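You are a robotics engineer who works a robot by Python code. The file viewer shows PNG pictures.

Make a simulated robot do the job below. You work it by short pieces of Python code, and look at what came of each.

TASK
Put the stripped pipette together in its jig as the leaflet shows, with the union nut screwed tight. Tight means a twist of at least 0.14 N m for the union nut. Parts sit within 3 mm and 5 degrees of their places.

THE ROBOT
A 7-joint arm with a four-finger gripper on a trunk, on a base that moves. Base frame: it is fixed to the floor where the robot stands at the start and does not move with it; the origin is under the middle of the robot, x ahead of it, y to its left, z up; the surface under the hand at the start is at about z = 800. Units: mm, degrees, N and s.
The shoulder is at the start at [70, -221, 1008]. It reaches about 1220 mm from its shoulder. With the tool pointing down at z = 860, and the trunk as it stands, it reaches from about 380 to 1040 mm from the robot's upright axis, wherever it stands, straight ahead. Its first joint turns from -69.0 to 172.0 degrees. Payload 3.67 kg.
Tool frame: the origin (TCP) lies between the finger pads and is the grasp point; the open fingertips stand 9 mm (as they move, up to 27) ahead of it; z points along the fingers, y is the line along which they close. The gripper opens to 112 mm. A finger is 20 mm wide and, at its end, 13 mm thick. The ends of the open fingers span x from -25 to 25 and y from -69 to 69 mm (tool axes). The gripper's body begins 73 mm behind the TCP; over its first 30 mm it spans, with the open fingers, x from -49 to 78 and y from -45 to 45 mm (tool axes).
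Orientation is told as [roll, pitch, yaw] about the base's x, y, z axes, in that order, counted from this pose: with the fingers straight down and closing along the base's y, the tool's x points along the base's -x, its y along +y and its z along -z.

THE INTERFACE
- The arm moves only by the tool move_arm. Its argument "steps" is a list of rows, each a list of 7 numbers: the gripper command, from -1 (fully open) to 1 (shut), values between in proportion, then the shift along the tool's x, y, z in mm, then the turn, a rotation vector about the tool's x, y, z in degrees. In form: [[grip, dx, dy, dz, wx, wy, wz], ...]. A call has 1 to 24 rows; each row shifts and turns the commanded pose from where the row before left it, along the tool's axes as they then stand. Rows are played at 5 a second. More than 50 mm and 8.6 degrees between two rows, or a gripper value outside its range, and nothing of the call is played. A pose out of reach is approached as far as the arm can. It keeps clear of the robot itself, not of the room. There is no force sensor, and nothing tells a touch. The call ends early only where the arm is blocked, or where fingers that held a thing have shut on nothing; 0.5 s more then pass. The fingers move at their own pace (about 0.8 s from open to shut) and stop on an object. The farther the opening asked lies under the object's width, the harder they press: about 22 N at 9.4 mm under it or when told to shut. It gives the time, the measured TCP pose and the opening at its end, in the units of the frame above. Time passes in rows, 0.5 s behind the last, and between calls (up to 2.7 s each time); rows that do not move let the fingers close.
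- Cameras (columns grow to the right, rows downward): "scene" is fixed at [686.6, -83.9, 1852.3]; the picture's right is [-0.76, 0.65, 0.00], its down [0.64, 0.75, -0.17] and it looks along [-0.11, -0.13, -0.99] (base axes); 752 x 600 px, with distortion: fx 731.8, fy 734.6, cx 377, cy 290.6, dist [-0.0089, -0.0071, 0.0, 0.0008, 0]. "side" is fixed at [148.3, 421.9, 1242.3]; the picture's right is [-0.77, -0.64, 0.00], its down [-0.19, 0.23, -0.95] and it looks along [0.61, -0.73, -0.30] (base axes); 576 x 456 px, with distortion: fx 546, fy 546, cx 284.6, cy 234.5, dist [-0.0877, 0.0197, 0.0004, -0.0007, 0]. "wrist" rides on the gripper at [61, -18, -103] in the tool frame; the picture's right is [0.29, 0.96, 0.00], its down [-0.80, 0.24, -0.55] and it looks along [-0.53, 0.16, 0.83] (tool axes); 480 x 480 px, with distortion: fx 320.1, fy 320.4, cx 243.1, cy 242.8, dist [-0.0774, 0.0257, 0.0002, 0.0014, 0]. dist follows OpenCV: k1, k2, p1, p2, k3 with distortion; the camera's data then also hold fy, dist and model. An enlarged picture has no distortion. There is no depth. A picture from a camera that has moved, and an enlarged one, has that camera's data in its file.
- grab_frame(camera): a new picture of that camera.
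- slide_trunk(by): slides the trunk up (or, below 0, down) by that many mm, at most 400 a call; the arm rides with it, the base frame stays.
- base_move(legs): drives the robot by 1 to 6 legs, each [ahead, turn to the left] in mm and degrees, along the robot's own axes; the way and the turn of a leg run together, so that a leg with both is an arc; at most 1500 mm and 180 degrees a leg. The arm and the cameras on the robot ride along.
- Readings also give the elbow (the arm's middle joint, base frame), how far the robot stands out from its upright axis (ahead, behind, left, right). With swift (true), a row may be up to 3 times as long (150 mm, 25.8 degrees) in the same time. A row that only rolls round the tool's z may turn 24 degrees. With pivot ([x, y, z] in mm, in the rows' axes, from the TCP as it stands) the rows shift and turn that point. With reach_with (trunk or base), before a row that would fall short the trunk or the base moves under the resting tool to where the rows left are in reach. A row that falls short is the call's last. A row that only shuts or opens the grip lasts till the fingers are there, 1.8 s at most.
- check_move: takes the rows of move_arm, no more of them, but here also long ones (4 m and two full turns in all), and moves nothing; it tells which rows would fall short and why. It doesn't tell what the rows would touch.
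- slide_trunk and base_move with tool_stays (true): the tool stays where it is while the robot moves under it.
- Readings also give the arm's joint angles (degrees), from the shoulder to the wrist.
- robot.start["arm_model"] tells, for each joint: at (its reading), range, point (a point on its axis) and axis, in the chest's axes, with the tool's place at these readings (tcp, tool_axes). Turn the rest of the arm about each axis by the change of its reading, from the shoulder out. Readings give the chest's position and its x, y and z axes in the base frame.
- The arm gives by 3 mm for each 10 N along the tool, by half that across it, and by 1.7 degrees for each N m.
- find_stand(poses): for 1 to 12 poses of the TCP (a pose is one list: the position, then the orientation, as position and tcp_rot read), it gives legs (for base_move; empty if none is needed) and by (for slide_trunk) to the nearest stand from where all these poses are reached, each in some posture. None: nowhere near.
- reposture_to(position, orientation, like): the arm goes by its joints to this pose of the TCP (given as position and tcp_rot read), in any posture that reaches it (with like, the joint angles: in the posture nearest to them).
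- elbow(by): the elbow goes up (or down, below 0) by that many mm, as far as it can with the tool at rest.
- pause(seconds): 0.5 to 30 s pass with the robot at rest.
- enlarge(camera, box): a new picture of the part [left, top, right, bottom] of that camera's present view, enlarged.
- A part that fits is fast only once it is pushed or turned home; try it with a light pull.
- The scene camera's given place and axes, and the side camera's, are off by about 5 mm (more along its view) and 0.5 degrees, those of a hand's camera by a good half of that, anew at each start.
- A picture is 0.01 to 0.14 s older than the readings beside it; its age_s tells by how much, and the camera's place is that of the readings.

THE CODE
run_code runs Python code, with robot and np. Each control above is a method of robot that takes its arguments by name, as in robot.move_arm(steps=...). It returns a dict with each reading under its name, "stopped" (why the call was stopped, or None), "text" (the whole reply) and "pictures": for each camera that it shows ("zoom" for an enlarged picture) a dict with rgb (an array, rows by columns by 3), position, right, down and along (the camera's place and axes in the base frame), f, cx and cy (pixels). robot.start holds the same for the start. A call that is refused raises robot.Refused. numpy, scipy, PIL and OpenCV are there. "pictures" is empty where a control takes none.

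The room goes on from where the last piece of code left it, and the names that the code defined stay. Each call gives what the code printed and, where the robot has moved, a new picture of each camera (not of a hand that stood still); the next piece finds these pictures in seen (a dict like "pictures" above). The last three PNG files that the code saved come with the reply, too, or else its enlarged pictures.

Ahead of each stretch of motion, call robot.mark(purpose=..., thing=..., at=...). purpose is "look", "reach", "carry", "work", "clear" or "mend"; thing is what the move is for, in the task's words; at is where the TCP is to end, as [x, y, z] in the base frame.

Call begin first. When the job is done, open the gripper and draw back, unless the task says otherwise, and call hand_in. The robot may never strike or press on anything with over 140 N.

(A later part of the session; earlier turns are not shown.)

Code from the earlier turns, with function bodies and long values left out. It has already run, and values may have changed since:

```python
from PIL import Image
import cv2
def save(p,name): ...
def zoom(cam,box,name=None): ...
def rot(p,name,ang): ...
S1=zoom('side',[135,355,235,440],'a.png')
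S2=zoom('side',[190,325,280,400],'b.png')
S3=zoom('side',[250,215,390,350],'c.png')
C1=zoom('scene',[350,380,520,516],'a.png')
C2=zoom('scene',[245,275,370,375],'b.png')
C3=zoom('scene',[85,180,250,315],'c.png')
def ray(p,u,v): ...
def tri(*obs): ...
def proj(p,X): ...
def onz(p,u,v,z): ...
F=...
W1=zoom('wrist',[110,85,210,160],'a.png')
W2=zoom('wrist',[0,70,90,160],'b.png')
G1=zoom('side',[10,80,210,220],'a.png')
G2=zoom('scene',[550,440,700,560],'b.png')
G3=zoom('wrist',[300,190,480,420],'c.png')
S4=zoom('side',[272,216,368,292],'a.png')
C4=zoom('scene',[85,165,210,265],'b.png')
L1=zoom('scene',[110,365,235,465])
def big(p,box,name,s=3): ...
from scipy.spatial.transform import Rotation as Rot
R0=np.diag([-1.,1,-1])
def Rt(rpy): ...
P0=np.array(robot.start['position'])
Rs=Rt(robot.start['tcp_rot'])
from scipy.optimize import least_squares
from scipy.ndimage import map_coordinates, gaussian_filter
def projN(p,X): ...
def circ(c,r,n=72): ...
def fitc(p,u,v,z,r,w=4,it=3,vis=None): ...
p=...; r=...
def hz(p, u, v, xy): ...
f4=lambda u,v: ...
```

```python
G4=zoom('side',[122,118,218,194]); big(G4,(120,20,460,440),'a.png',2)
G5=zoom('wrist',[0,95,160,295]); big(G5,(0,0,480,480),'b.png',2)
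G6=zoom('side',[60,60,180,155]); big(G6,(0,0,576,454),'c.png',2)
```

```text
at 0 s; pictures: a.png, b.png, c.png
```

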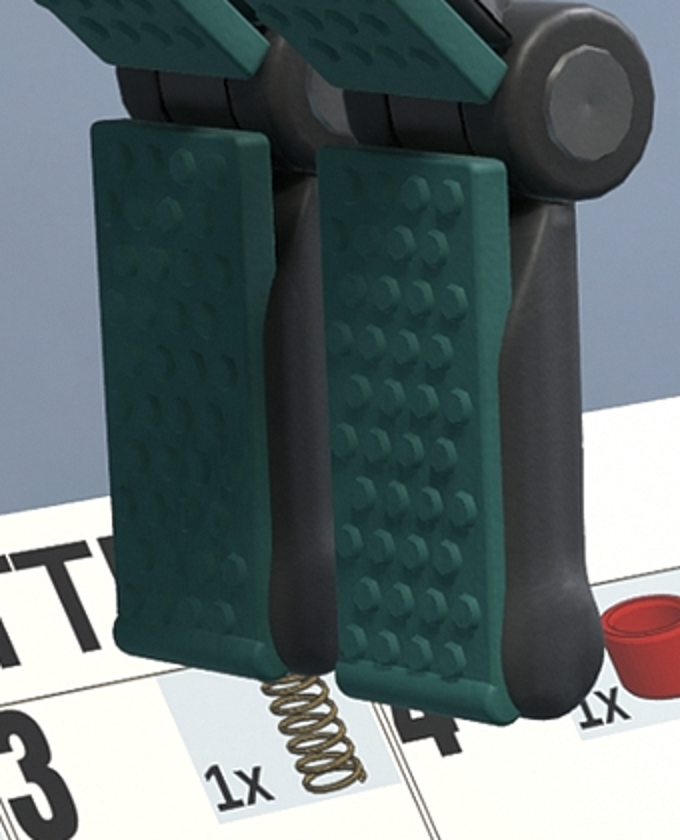

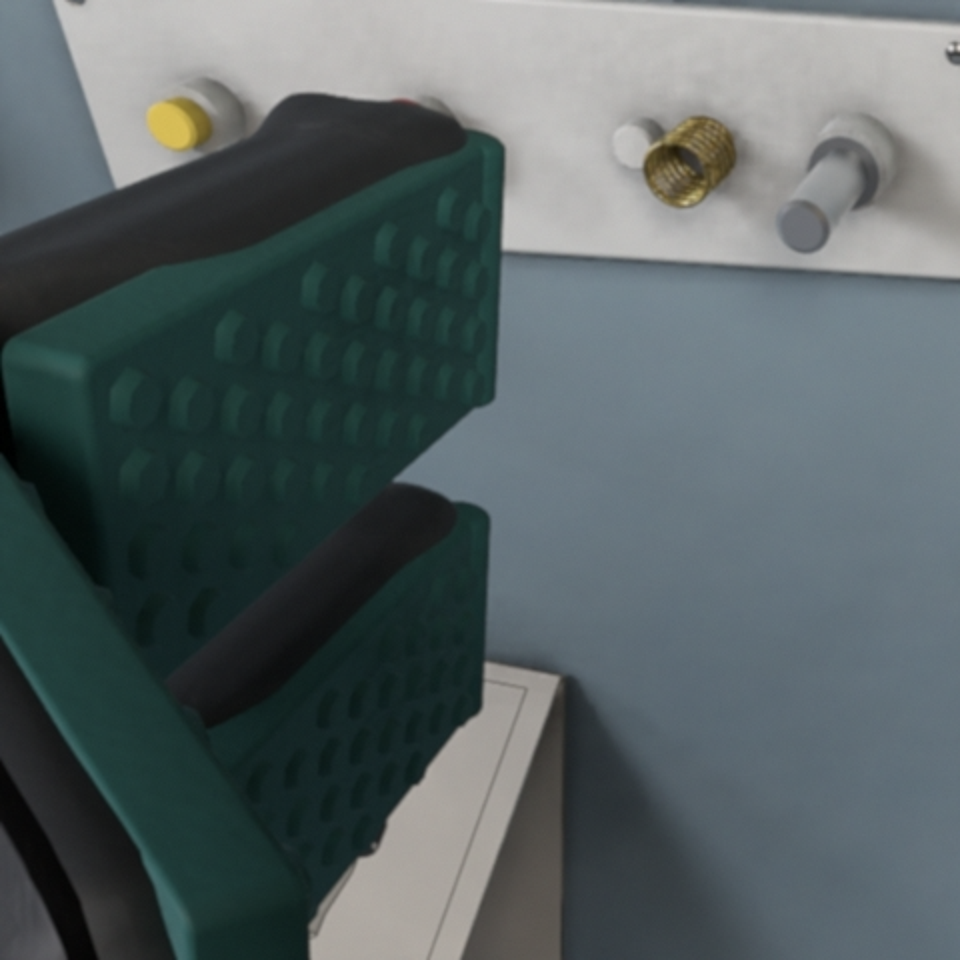

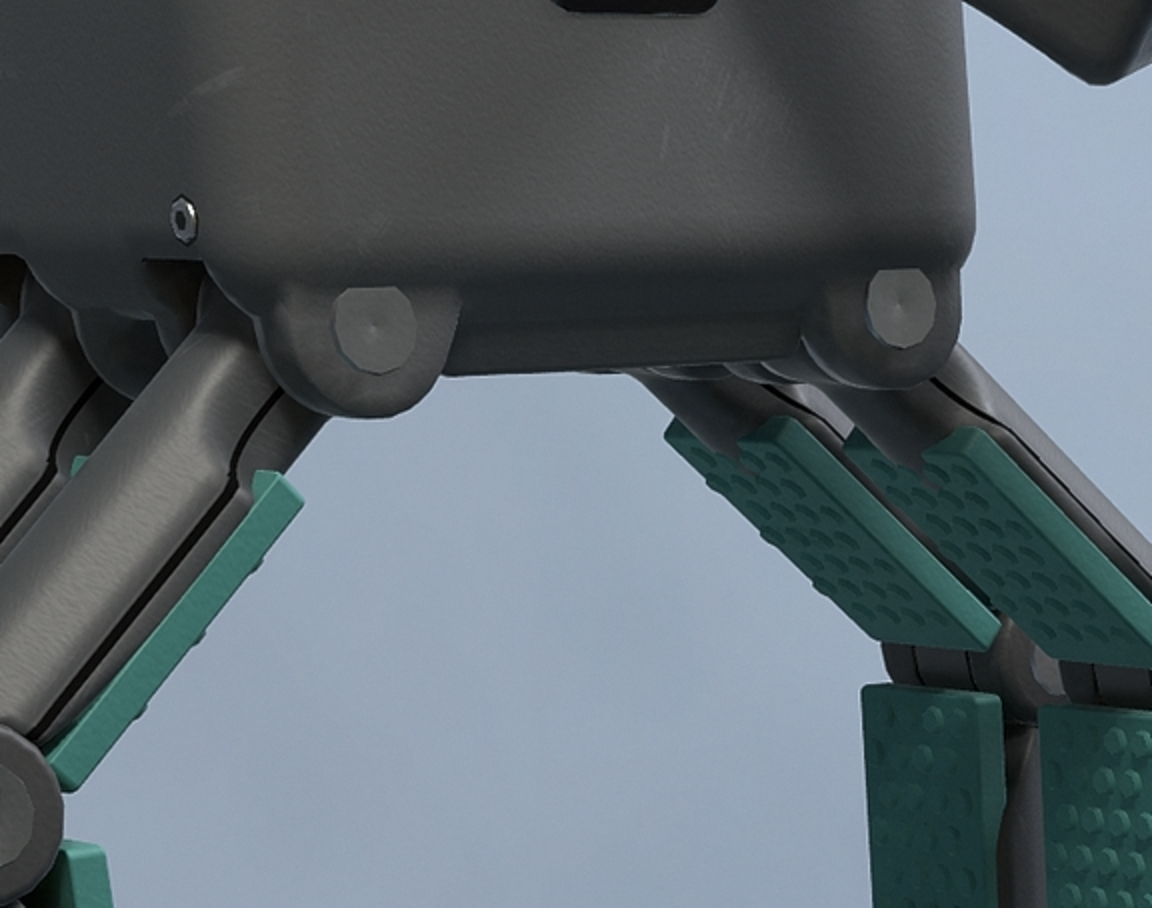

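```python
STATE=dict(P=P0.copy(),R=Rs.copy())
def tag(p,cam,P=None,R=None):
    p['cam']=cam;p['P']=STATE['P'].copy() if P is None else P;p['R']=STATE['R'].copy() if R is None else R
    if cam=='wrist':
        A=np.stack([p['right'],p['down'],p['along']],1)
        if 'A_t' in globals():
            U,_,Vt=np.linalg.svd(A@A_t.T);p['R']=U@Vt
    return p
for p in (S1,S2,S3,S4,G1,G4,G6): tag(p,'side')
for p in (C1,C2,C3,C4,G2): tag(p,'scene')
for p in (W1,W2,G3,G5): tag(p,'wrist')
def zoom(cam,box,name=None):
    r=robot.enlarge(camera=cam,box=[int(round(b)) for b in box]); p=tag(r['pictures']['zoom'],cam)
    if name: save(p,name)
    return p
CAL={c:np.zeros(6) for c in('scene','side','wrist')}
def cor(p,cal=None):
    x=(cal or CAL)[p['cam']];A=np.stack([p['right'],p['down'],p['along']],1)
    q=dict(p);q['position']=p['position']+A@x[:3];B=A@Rot.from_rotvec(np.radians(x[3:])).as_matrix()
    q['right'],q['down'],q['along']=B.T;return q
OBS=[]
F['piston']=((S1,176,83),(C1,617,485),(W1,241,318));F['ring']=((S2,188,232),(C1,269.8,227));F['filter']=((S2,315,129),(C1,112.7,109.5),(W2,163,267))
F['body']=((S4,150.7,195.2),(C2,294.3,222.3));F['cone']=((S4,422.5,52.3),(C4,121.4,217));F['sleeve']=((S4,271.8,232.3),(C3,484.9,384.8));F['nut']=((S4,349.5,324.3),(C4,477.4,486.3))
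F['spring']=((S1,292.5,158),(C1,474,385.5),(W1,117,264));F['peg']=((S1,341,188),(C1,426,344),(W1,72,237));F['w1']=((S1,219,453),(C1,709,441),(W1,397.5,143.5));F['w2']=((S2,463,173),(W2,62,128))
for k,o in F.items():
    for p,u,v in o: OBS.append((k,p,u,v,2 if k in('spring','peg') else 1))
TOBS=[]
for X,uv in zip([(25,56,8),(5,56,8),(-5,56,8),(-25,56,8),(25,56.5,-39),(5,56.5,-39),(-5,56.5,-39),(-25,56.5,-39)],[(277,42),(223,122),(200,160),(157,224),(425,200),(337,297),(300,338),(231,405)]): TOBS.append((X,G3,*uv,3))
for X,uv in zip([(25,-56,8),(5,-56,8),(-5,-56,8),(-25,-56,8),(25,-56.5,-39)],[(503,143),(494,402),(489,512),(482,712),(88,365)]): TOBS.append((X,G5,uv[0]/2,uv[1]/2,3))
for X,uv in zip([(-25,-56.5,-39),(-5,-56.5,-39),(5,-56.5,-39),(25,-56.5,-39),(-25,-56,8),(-5,-56,8),(5,-56,8),(25,-56,8)],[(92,123),(240,136),(318,148),(475,160),(114,645),(262,675),(337,692),(495,720)]): TOBS.append((X,G4,120+uv[0]/2,20+uv[1]/2,5))
PTS={k:tri(*o)[0] for k,o in F.items()}
def BA(show=True):
    names=sorted({o[0] for o in OBS})
    for k in names:
        if k not in PTS: PTS[k]=tri(*[(cor(o[1]),o[2],o[3]) for o in OBS if o[0]==k])[0]
    def un(x): return {c:x[6*i:6*i+6] for i,c in enumerate(CAL)},{k:x[18+3*i:21+3*i] for i,k in enumerate(names)}
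    def res(x):
        cal,pts=un(x);r=[];cache={}
        def cc(p):
            if id(p) not in cache: cache[id(p)]=cor(p,cal)
            return cache[id(p)]
        for k,p,u,v,s in OBS: r+=list((proj(cc(p),pts[k])-[u,v])/s)
        for X,p,u,v,s in TOBS: r+=list((proj(cc(p),p['P']+p['R']@np.array(X))-[u,v])/s)
        for c in cal: r+=list(cal[c]/(np.array([4,4,7,.4,.4,.4])*(0.55 if c=='wrist' else 1)))
        for a,b in(('w1','w2'),('t1','t2'),('w1','t1'),('j1','j2'),('j2','j3')): r.append((pts[a][2]-pts[b][2])/0.4)
        return np.array(r)
    x0=np.concatenate([CAL[c] for c in CAL]+[PTS[k] for k in names])
    sol=least_squares(res,x0,loss='soft_l1',f_scale=1.5);cal,pts=un(sol.x);CAL.update(cal);PTS.update(pts)
    sd=np.sqrt(np.diag(np.linalg.inv(sol.jac.T@sol.jac)));sc,sp=un(sd)
    if show:
        for c in cal: print(c,cal[c],sc[c])
        for k in names: print(k,pts[k],sp[k])
        rr=sol.fun[:2*(len(OBS)+len(TOBS))].reshape(-1,2);print('rms',rr.std(),[(o[0],o[1]['cam'],e) for o,e in zip(OBS+TOBS,rr) if abs(e).max()>1.8])
BA()
CMD=dict(P=P0.copy(),R=Rs.copy(),g=-1.)
def gv(gap): return float(np.clip(1-2*gap/112,-1,1))
def plan(wps,v=40,w=8,ease=True):
    # wps: (P, yaw or R or None, grip or None[, step]) ; straight pieces, rows in tool axes
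    P,R,g=CMD['P'].copy(),CMD['R'].copy(),CMD['g'];rows=[]
    for wp in wps:
        P1=P if wp[0] is None else np.array(wp[0],float)
        R1=R if wp[1] is None else (Rt([0,0,wp[1]]) if np.isscalar(wp[1]) else wp[1]);g1=g if wp[2] is None else wp[2];vv=wp[3] if len(wp)>3 else v
        rv=Rot.from_matrix(R.T@R1).as_rotvec();n=int(max(1,np.ceil(np.linalg.norm(P1-P)/vv-1e-6),np.ceil(np.degrees(np.linalg.norm(rv))/w)))
        Rk=R.copy()
        for k in range(n):
            rows.append([g+(g1-g)*(k+1)/n,*(Rk.T@(P1-P)/n),*np.degrees(rv/n)]);Rk=Rk@Rot.from_rotvec(rv/n).as_matrix()
        P,R,g=P1,R1,g1
    return [[float(a) for a in r] for r in rows],dict(P=P,R=R,g=g)
def upd(r):
    STATE['P']=np.array(r['position'],float);STATE['R']=Rt(r['tcp_rot']);STATE['r']=r
    print('t',r['t'],'pos',r['position'],'rot',r['tcp_rot'],'gap',r['finger_gap'],'err',STATE['P']-CMD['P'],'stopped',r['stopped'],'\n q',r['joint angles'],'chest',r['chest position'])
    if r['stopped']: print(r['text'])
def go(wps,**k):
    rows,end=plan(wps,**k);assert len(rows)<=24,len(rows)
    r=robot.move_arm(steps=rows);CMD.update(end);upd(r);return r
YAW=13.3;RY=Rt([0,0,YAW])
for k in('piston','body','cone','nut'):
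    rows,_=plan([([*PTS[k][:2],950 if k!='nut' else 840],YAW,gv(36))],v=200);print(k,robot.check_move(steps=rows)['text'])
for uv in [(133,321),(331,545)]: print(onz(cor(tag(robot.start['pictures']['scene'],'scene')),*uv,800))
```

```text
scene [-3.59  0.33  6.2   0.26 -0.25  0.1 ] [3.76 2.6  5.51 0.17 0.22 0.15]
side [ -2.02  -0.51 -14.78  -0.08   0.18  -0.14] [1.86 1.32 4.1  0.12 0.17 0.16]
wrist [1.94 0.53 2.91 0.23 0.12 0.27] [0.37 0.37 0.25 0.17 0.15 0.13]
body [ 683.69 -258.63  944.44] [1.8  3.34 2.09]
cone [ 781.55 -547.61  903.07] [2.91 6.11 2.7 ]
filter [ 679.22 -108.74  822.63] [1.74 2.34 3.13]
j1 [ 657.71 -304.94  801.12] [1.9  3.97 3.35]
j2 [ 639.94 -227.72  801.06] [1.7  3.31 3.35]
j3 [ 706.99 -212.14  800.98] [2.04 3.19 3.36]
nut [ 764.71 -478.78  818.96] [2.76 5.58 3.37]
peg [651.62   9.49 813.27] [1.58 1.51 3.3 ]
piston [638.55  69.16 878.72] [1.33 0.98 2.64]
ring [665.58 -49.61 824.26] [1.62 1.88 3.12]
sleeve [ 749.47 -409.56  876.85] [2.49 4.81 2.8 ]
spring [649.44  26.78 831.97] [1.53 1.36 3.12]
t1 [ 713.64 -383.36  802.52] [2.32 4.69 3.39]
t2 [ 760.64 -586.3   802.47] [2.94 6.63 3.43]
w1 [603.88  90.42 802.52] [1.31 1.   3.36]
w2 [ 657.71 -142.59  802.51] [1.72 2.7  3.37]
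rms 0.7355525736987484 [((25, 56, 8), 'wrist', array([-1.2 , -2.55])), ((-25, 56.5, -39), 'wrist', array([-0.17,  3.22]))]
piston every row is in reach
body every row is in reach
cone every row is in reach
nut every row is in reach
[ 867.7  -427.24  800.  ]
[847.77  -5.11 800.  ]
at 0 s; pictures: scene, wrist, side
```

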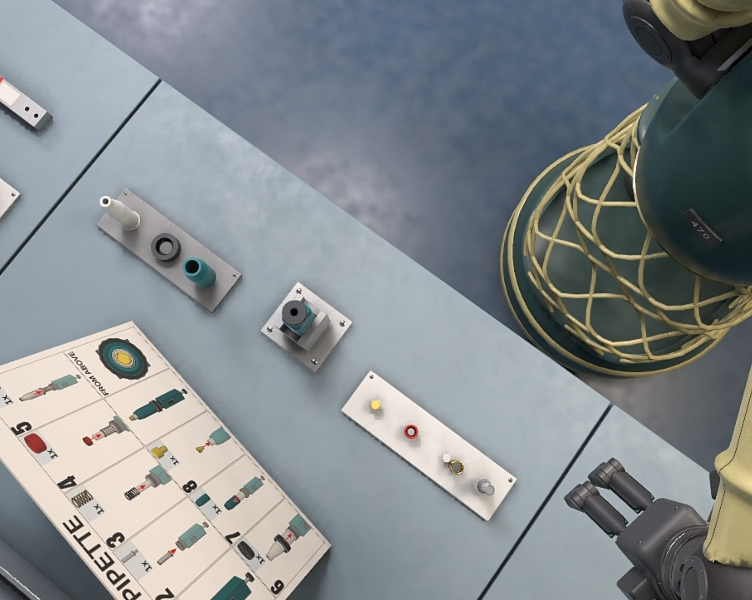

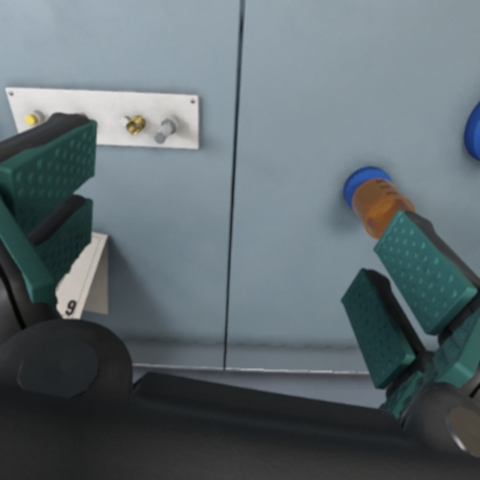

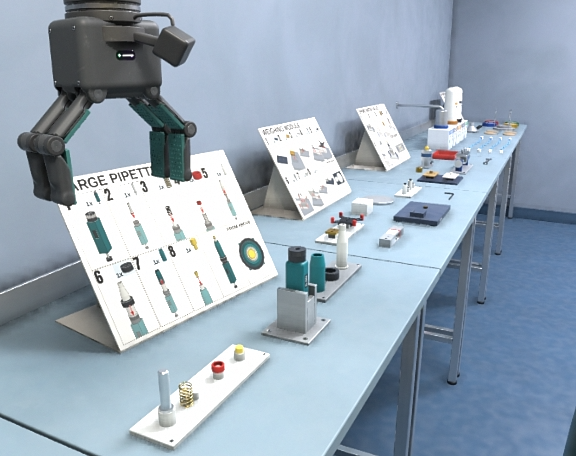

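```python
h=np.array([-1,0.3,0])/np.hypot(1,.3);zt=np.array([0,0,1.]);s_,c_=2/13**.5,3/13**.5
A_t=np.stack([np.array([0.3,1,0])/np.hypot(1,.3),c_*h-s_*zt,s_*h+c_*zt],1);print(A_t.T)
T=np.array([*PTS['piston'][:2],935])-RY@np.array([15,0,0])
robot.mark(purpose='reach',thing='piston',at=[float(T[0]),float(T[1]),882.])
r=go([(T+[0,0,50],YAW,gv(40)),(T,None,None,25)])
def zat(cam,X,half,name=None):
    q=cor(tag(robot.grab_frame(camera=cam)['pictures'][cam],cam));d=np.array(X)-q['position']
    Xc=np.array([[d@q['right'],d@q['down'],d@q['along']]])
    K=np.array([[q['f'],0,q['cx']],[0,q['fy'],q['cy']],[0,0,1]]);u,v=cv2.projectPoints(Xc,np.zeros(3),np.zeros(3),K,np.array(q['dist']))[0].ravel()
    H,W=q['rgb'].shape[:2];hv=half*H/W;u=np.clip(u,half,W-half);v=np.clip(v,hv,H-hv)
    return zoom(cam,[u-half,v-hv,u+half,v+hv],name)
W3=zat('wrist',[635,55,835],90);big(W3,(0,0,480,480),'a.png',2)
S5=zat('side',T+[0,0,-25],64);big(S5,(0,0,576,454),'b.png',2)
W4=zat('wrist',[670,-85,820],75);big(W4,(0,0,480,480),'c.png',2)
for p in (W3,W4): print({k:2*proj(cor(p),PTS[k]) for k in('piston','spring','peg','w1','ring','filter','w2')})
```

```text
[[ 0.29  0.96  0.  ]
 [-0.8   0.24 -0.55]
 [-0.53  0.16  0.83]]
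t 1.9 pos [653.5, 72.5, 935.6] rot [0.2, -0.2, 13.2] gap 40.6 err [ 0.35 -0.11  0.6 ] stopped None 
 q [149.5, -1.7, 33.3, 104.9, -19.5, -49.8, 29.8] chest [-1.0, -0.3, 1008.0]
{'piston': array([580.99, 697.02]), 'spring': array([216.3 , 474.65]), 'peg': array([106.42, 387.44]), 'w1': array([847.24, 365.07]), 'ring': array([-456.65,  233.99]), 'filter': array([-1048.72,    44.1 ]), 'w2': array([-1255.1 ,  -360.57])}
{'piston': array([1526.19,  966.05]), 'spring': array([1107.72,  710.89]), 'peg': array([981.63, 610.81]), 'w1': array([1831.71,  585.15]), 'ring': array([335.53, 434.73]), 'filter': array([-343.86,  216.84]), 'w2': array([-580.68, -247.51])}
at 2 s; pictures: scene, wrist, side, a.png, b.png, c.png
```

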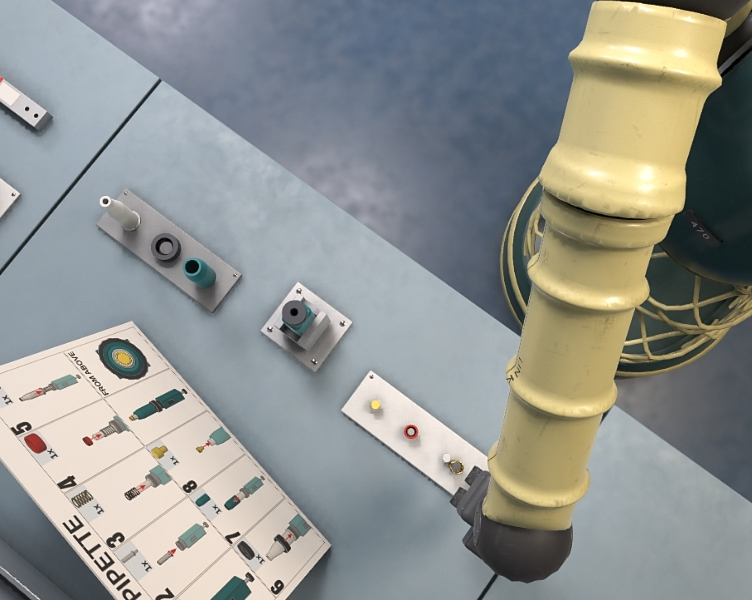

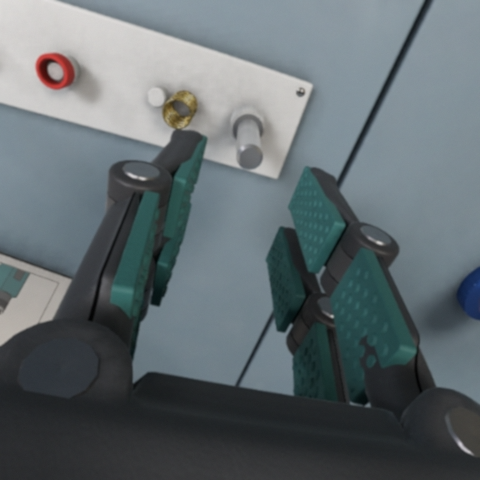

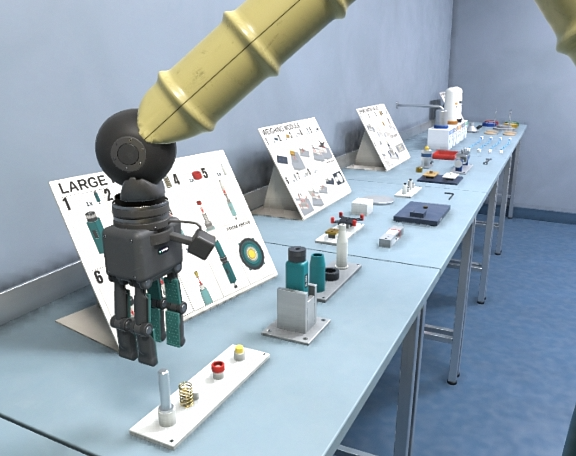

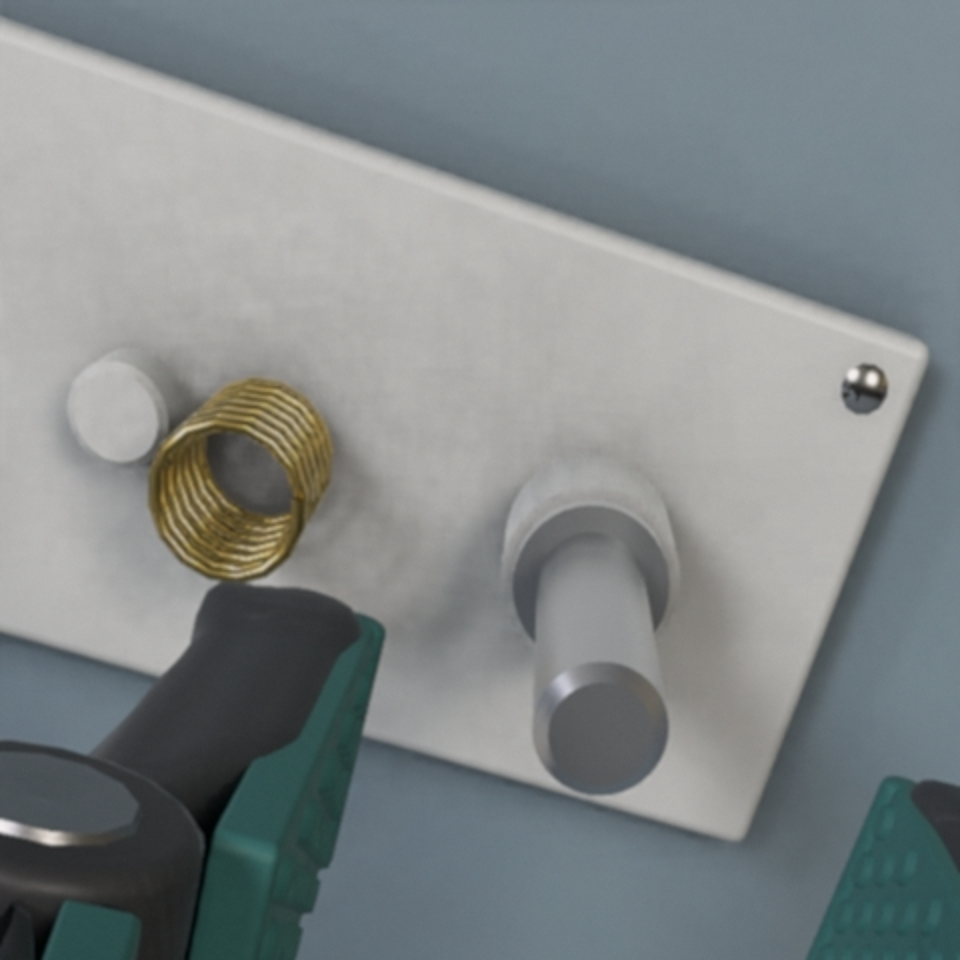

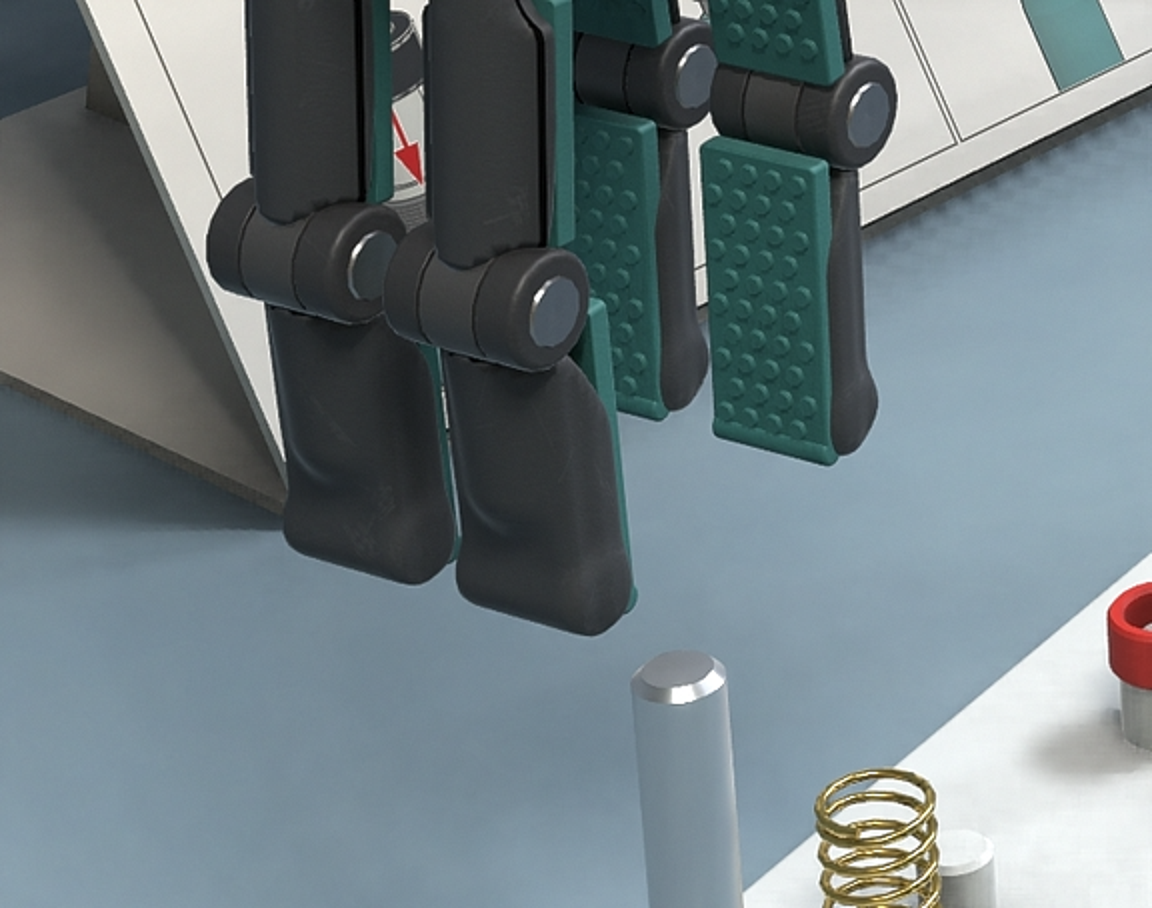

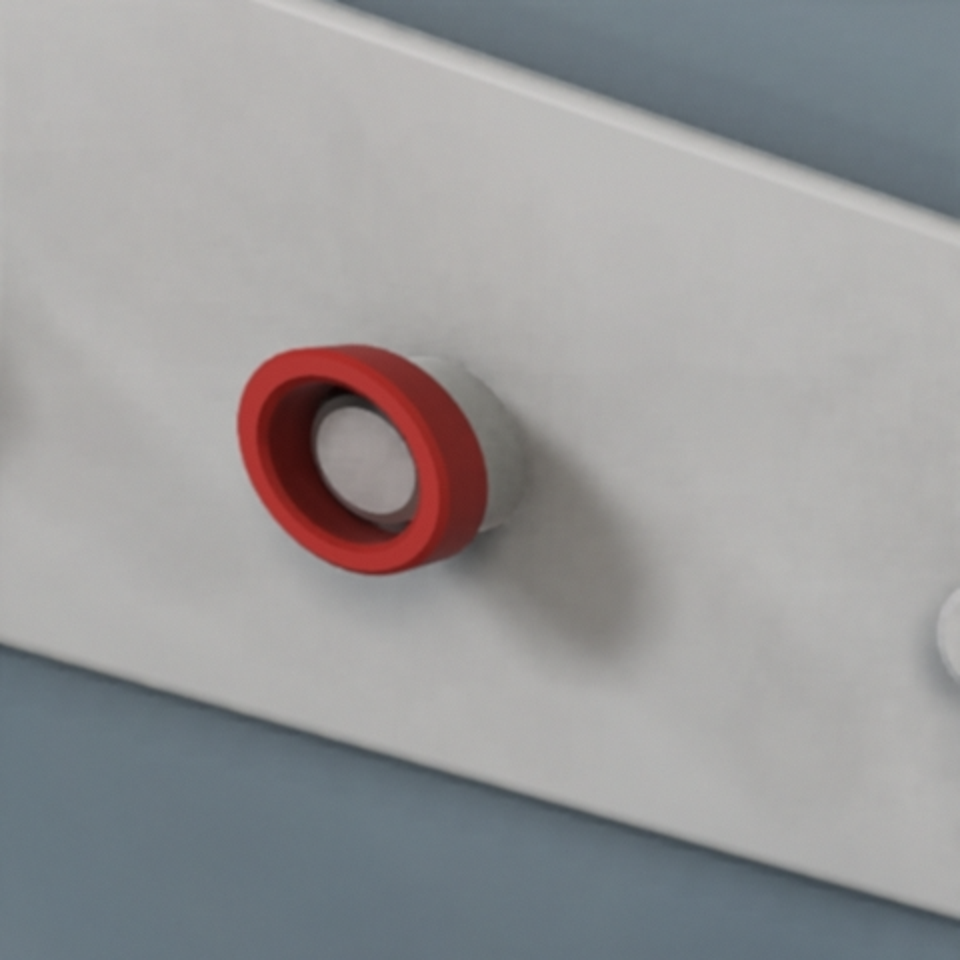

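```python
W5=zoom('wrist',[100,115,220,235]);big(W5,(0,0,480,480),'a.png',2)
W6=zoom('wrist',[260,150,410,300]);big(W6,(0,0,480,480),'b.png',2)
S6=zoom('side',[45,145,235,295]);big(S6,(0,0,576,454),'c.png',2)
print(Rot.from_matrix(W5['R']@R0.T).as_euler('xyz',degrees=True), W5['R'].T@(W5['position']-W5['P']))
```

```text
[ 0.24 -0.06 13.35] [  63.36  -18.43 -102.94]
at 2 s; pictures: a.png, b.png, c.png
```

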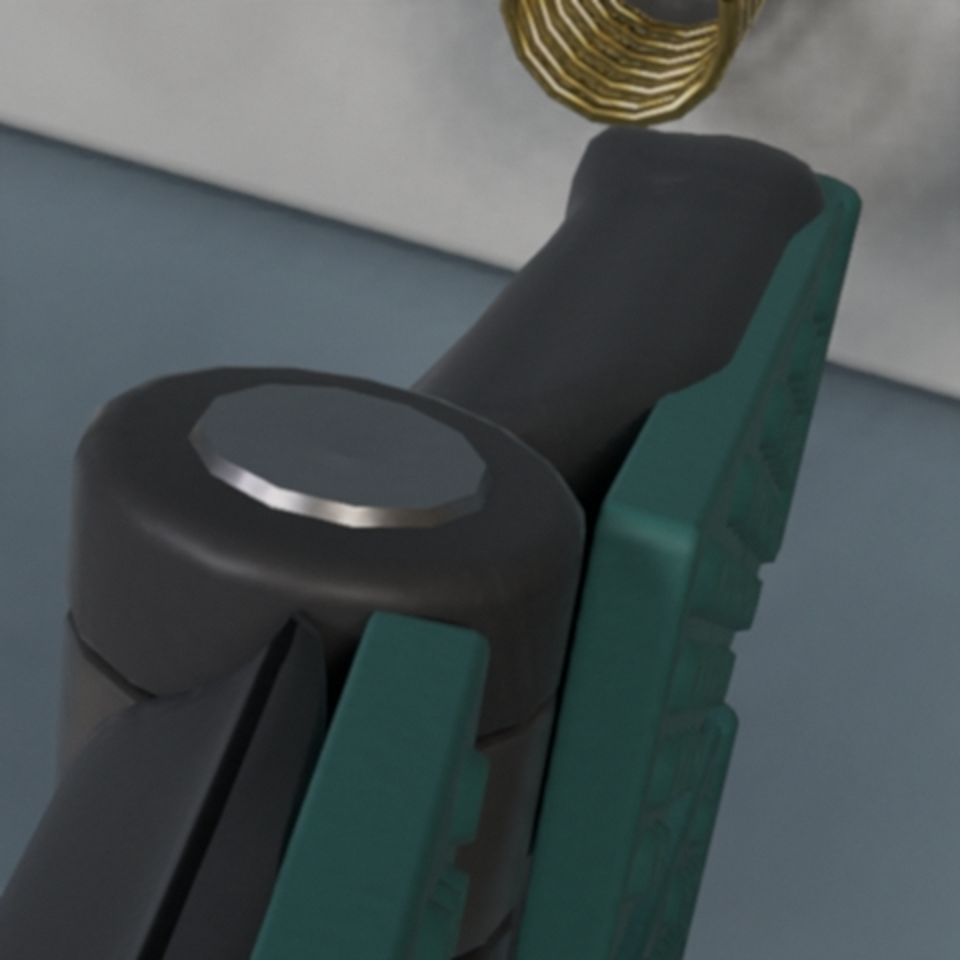

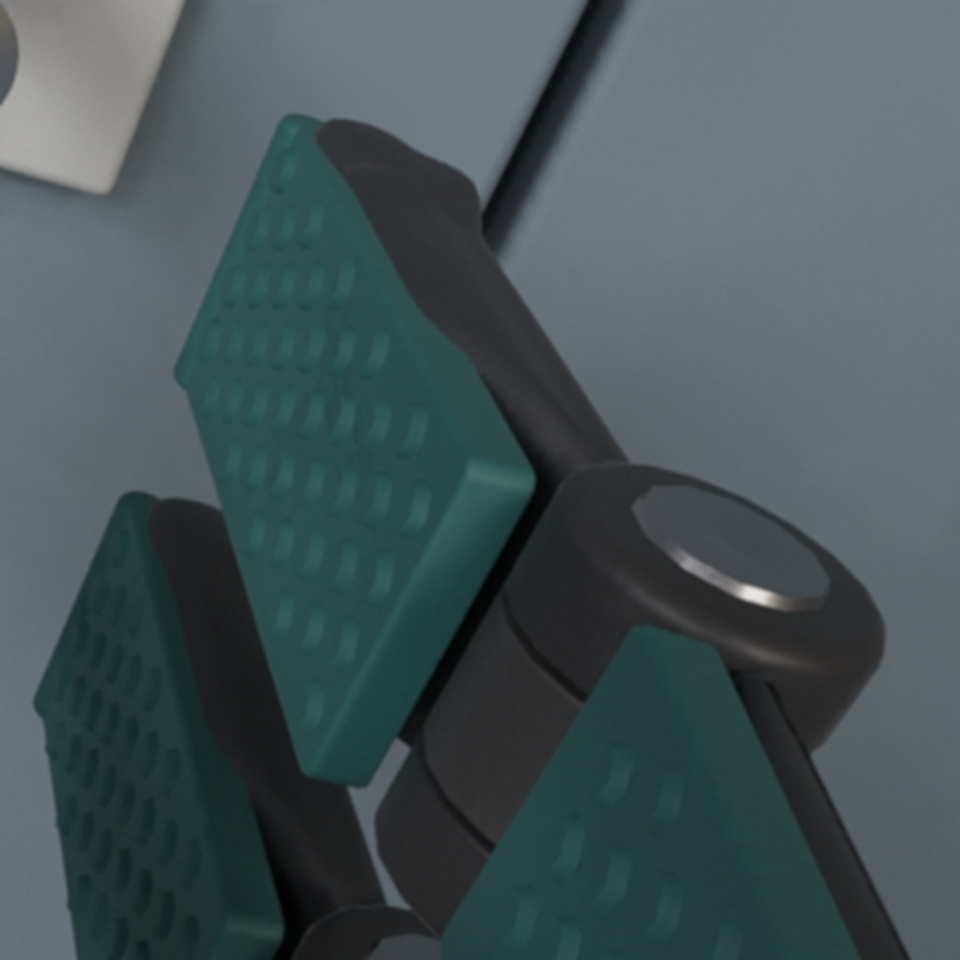

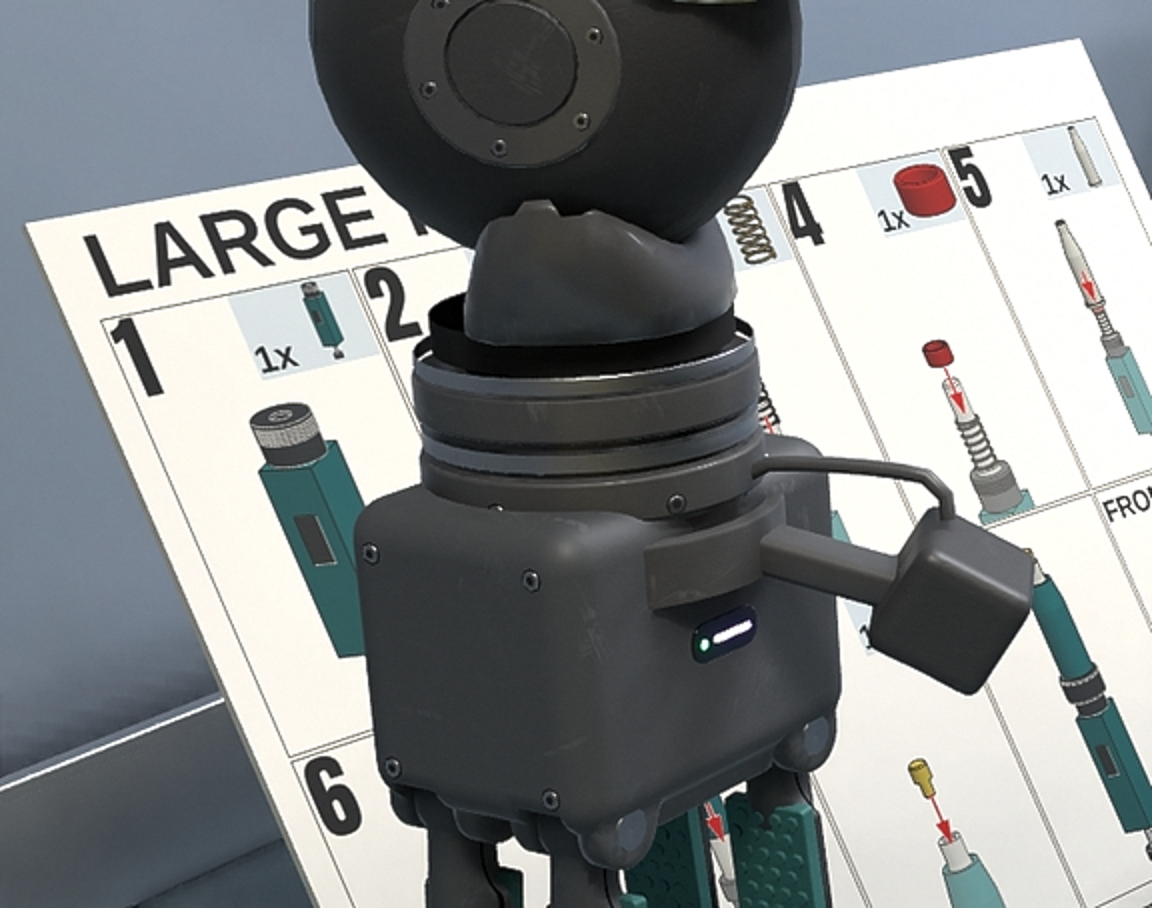

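```python
for p in (W3,W4,W5,W6,seen['wrist']): print(p['position'],p['along'])
CT=np.array([61.3,-18.4,-103.])
STOPS={}
def newstop(sid,P,R,cmdP,cmdR,wp):
    A=np.stack([wp['right'],wp['down'],wp['along']],1);U,_,Vt=np.linalg.svd(A@A_t.T);Rc=U@Vt
    STOPS[sid]=dict(P=P.copy(),R=R.copy(),cP=cmdP.copy(),cR=cmdR.copy(),wP=wp['position']-Rc@CT,wR=Rc,x=np.zeros(6));STATE['sid']=sid
newstop(0,P0,Rs,P0,Rs,W1);newstop(1,STATE['P'],STATE['R'],CMD['P'],CMD['R'],W3)
for p in (S1,S2,S3,S4,G1,G4,G6,C1,C2,C3,C4,G2,W1,W2,G3,G5): p['sid']=0
for p in (W3,W4,W5,W6,S5,S6): p['sid']=1
def tag(p,cam): p['cam']=cam;p['sid']=STATE['sid'];return p
def pose(sid=None,xs=None):
    sid=STATE['sid'] if sid is None else sid;s=STOPS[sid];x=s['x'] if xs is None or sid not in xs else xs[sid]
    return s['P']+x[:3],Rot.from_rotvec(np.radians(x[3:])).as_matrix()@s['R']
def cor(p,cal=None,xs=None):
    x=(cal or CAL)[p['cam']];q=dict(p)
    if p['cam']=='wrist':
        P,R=pose(p['sid'],xs);A=R@A_t;o=P+R@CT
    else: A=np.stack([p['right'],p['down'],p['along']],1);o=p['position']
    q['position']=o+A@x[:3];q['right'],q['down'],q['along']=(A@Rot.from_rotvec(np.radians(x[3:])).as_matrix()).T;return q
_upd=upd
def upd(r):
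    _upd(r);wp=r['pictures'].get('wrist') or robot.grab_frame(camera='wrist')['pictures']['wrist']
    newstop(max(STOPS)+1,STATE['P'],STATE['R'],CMD['P'],CMD['R'],wp);s=STOPS[STATE['sid']];print(' sid',STATE['sid'],'camP-P',s['wP']-s['P'])
UOBS=[];TP={'pin1':np.array([27,27,-26.]),'kn':np.array([30,25,-82.]),'pin0':np.array([27,63,-45.])}
UOBS+=[('pin1',1,S5,557/2,310/2,1),('pin1',-1,S5,871/2,115/2,1),('pin1',-1,W5,342/2,446/2,3),('pin1',1,W6,735/2,541/2,3),
('kn',1,G6,373/2,330/2,1),('kn',-1,G6,900/2,307/2,1),('kn',1,S6,631/2,832/2,1),('kn',-1,S6,816/2,738/2,1),('pin0',-1,G4,120+590/2,20+103/2,1.5),('pin0',1,G1,143,217,1.5)]
OBS+=[('piston',W3,601/2,733/2,1),('spring',W3,228/2,500/2,3),('peg',W3,114/2,411/2,1.5),('w1',W3,865/2,388/2,1.5),('ring',W4,339/2,459/2,1.5),('piston',S5,679/2,668/2,1)]
rv=lambda R:np.degrees(Rot.from_matrix(R).as_rotvec())
def BA(show=True):
    names=sorted({o[0] for o in OBS});tn=sorted(TP);sids=sorted({o[1]['sid'] for o in OBS if o[1]['cam']=='wrist'}|{o[1]['sid'] for o in TOBS}|{o[2]['sid'] for o in UOBS})
    for k in names:
        if k not in PTS: PTS[k]=tri(*[(cor(o[1]),o[2],o[3]) for o in OBS if o[0]==k])[0]
    a=18+3*len(names);b=a+3*len(tn)
    def un(x): return {c:x[6*i:6*i+6] for i,c in enumerate(CAL)},{k:x[18+3*i:21+3*i] for i,k in enumerate(names)},{k:x[a+3*i:a+3+3*i] for i,k in enumerate(tn)},{k:x[b+6*i:b+6+6*i] for i,k in enumerate(sids)}
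    def res(x):
        cal,pts,tp,xs=un(x);r=[];cache={};ps={s:pose(s,xs) for s in sids}
        def cc(p):
            if id(p) not in cache: cache[id(p)]=cor(p,cal,xs)
            return cache[id(p)]
        for k,p,u,v,s in OBS: r+=list((proj(cc(p),pts[k])-[u,v])/s)
        for X,p,u,v,s in TOBS: P,R=ps[p['sid']];r+=list((proj(cc(p),P+R@np.array(X))-[u,v])/s/1.5)
        for k,sg,p,u,v,s in UOBS: P,R=ps[p['sid']];r+=list((proj(cc(p),P+R@(tp[k]*[1,sg,1]))-[u,v])/s)
        for c in cal: r+=list(cal[c]/(np.array([4,4,7,.4,.4,.4])*(0.55 if c=='wrist' else 1)))
        for i,j in(('w1','w2'),('t1','t2'),('w1','t1'),('j1','j2'),('j2','j3')): r.append((pts[i][2]-pts[j][2])/0.4)
        for s in sids:
            P,R=ps[s];S=STOPS[s];r+=list((P-S['P'])/0.4)+list(xs[s][3:]/0.12)+list((P-S['wP'])/1.2)+list(rv(R@S['wR'].T)/0.15)
        return np.array(r)
    x0=np.concatenate([CAL[c] for c in CAL]+[PTS[k] for k in names]+[TP[k] for k in tn]+[STOPS[s]['x'] for s in sids])
    sol=least_squares(res,x0,loss='soft_l1',f_scale=1.5,x_scale='jac',max_nfev=30);cal,pts,tp,xs=un(sol.x);CAL.update(cal);PTS.update(pts);TP.update(tp)
    for s in sids: STOPS[s]['x']=xs[s]
    sd=np.sqrt(np.diag(np.linalg.inv(sol.jac.T@sol.jac)));sc,sp,st,_=un(sd)
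    if show:
        for c in cal: print(c,cal[c],sc[c])
        for k in names: print(k,pts[k],sp[k])
        for k in tn: print(k,tp[k],st[k])
        for s in sids: print(s,xs[s])
        al=[(o[0],o[1]['cam'],o[1]['sid']) for o in OBS+TOBS]+[(o[0],o[2]['cam'],o[2]['sid']) for o in UOBS]
        rr=sol.fun[:2*len(al)].reshape(-1,2);print('rms',rr.std(),[(o,e) for o,e in zip(al,rr) if abs(e).max()>1.8])
BA()
P,R=pose();print('piston in tool',R.T@(PTS['piston']-P))
```

```text
[ 596.1   39.5 1038.4] [ 0.48  0.28 -0.83]
[ 596.1   39.5 1038.4] [ 0.48  0.28 -0.83]
[ 596.1   39.5 1038.4] [ 0.48  0.28 -0.83]
[ 596.1   39.5 1038.4] [ 0.48  0.28 -0.83]
[ 596.1   39.5 1038.4] [ 0.48  0.28 -0.83]
scene [ 0.25  1.01 18.21 -0.03 -0.35 -0.07] [3.04 2.42 3.15 0.15 0.19 0.14]
side [-3.04  1.15 -0.95  0.25 -0.06  0.2 ] [1.49 1.36 1.72 0.1  0.14 0.14]
wrist [ 1.01 -0.97  2.5  -0.09  0.15  0.01] [0.27 0.34 0.32 0.14 0.12 0.12]
body [ 684.32 -250.89  950.38] [1.31 1.32 0.85]
cone [ 781.06 -532.9   910.79] [2.13 2.6  1.17]
filter [ 680.06 -103.76  831.9 ] [1.16 0.89 1.06]
j1 [ 659.65 -295.7   810.59] [1.46 1.61 1.2 ]
j2 [ 642.01 -220.18  810.56] [1.31 1.32 1.18]
j3 [ 707.58 -204.81  810.59] [1.4  1.25 1.19]
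nut [ 764.76 -465.33  828.69] [2.   2.33 1.31]
peg [652.64  11.96 822.76] [1.05 0.63 1.2 ]
piston [639.2   70.26 886.6 ] [0.86 0.43 0.84]
ring [666.26 -45.73 833.43] [1.08 0.74 1.03]
sleeve [ 749.42 -398.03  884.97] [1.78 1.98 1.1 ]
spring [650.24  28.9  841.01] [1.03 0.62 1.15]
t1 [ 714.62 -372.23  812.23] [1.72 1.9  1.14]
t2 [ 761.2  -570.45  812.24] [2.23 2.82 1.21]
w1 [605.64  91.07 812.13] [0.95 0.54 1.06]
w2 [ 659.38 -137.08  812.  ] [1.23 1.03 1.1 ]
kn [ 25.29  27.98 -78.96] [0.51 0.18 0.49]
pin0 [ 26.24  68.24 -41.66] [0.62 0.39 0.52]
pin1 [ 25.94  33.22 -24.01] [0.35 0.21 0.51]
0 [ 0.38 -0.12  0.3   0.03 -0.09  0.02]
1 [-1.13 -0.05 -0.29 -0.02  0.07  0.08]
rms 0.5962587258744958 [(((-25, 56.5, -39), 'wrist', 0), array([-0.52,  2.12]))]
piston in tool [13.42  0.73 48.68]
at 2 s; pictures: none, as the robot has not moved
```

```python
def aim(X,t):
    # commanded TCP that brings tool point t to world point X (by the present fitted pose)
    P,R=pose();return CMD['P']+(np.array(X)-(P+R@np.array(t)))
T=aim(PTS['piston'],[14.5,0,0]);print(T)
robot.mark(purpose='reach',thing='piston',at=T.tolist())
r=go([(T,None,gv(28),17),(None,None,1.)])
W7=zat('wrist',PTS['piston']+[0,0,-15],100);big(W7,(0,0,480,480),'a.png',2)
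S7=zat('side',T+[0,0,-15],64);big(S7,(0,0,576,454),'b.png',2)
```

```text
[654.1   73.75 886.32]
t 3.5 pos [653.0, 73.0, 887.2] rot [0.1, -0.2, 13.2] gap 13.3 err [-1.1  -0.75  0.88] stopped None 
 q [146.7, -3.7, 31.8, 106.0, -20.1, -45.0, 30.3] chest [-0.7, -0.4, 1007.9]
 sid 2 camP-P [-0.17 -0.73  1.14]
at 4 s; pictures: scene, wrist, side, a.png, b.png
```

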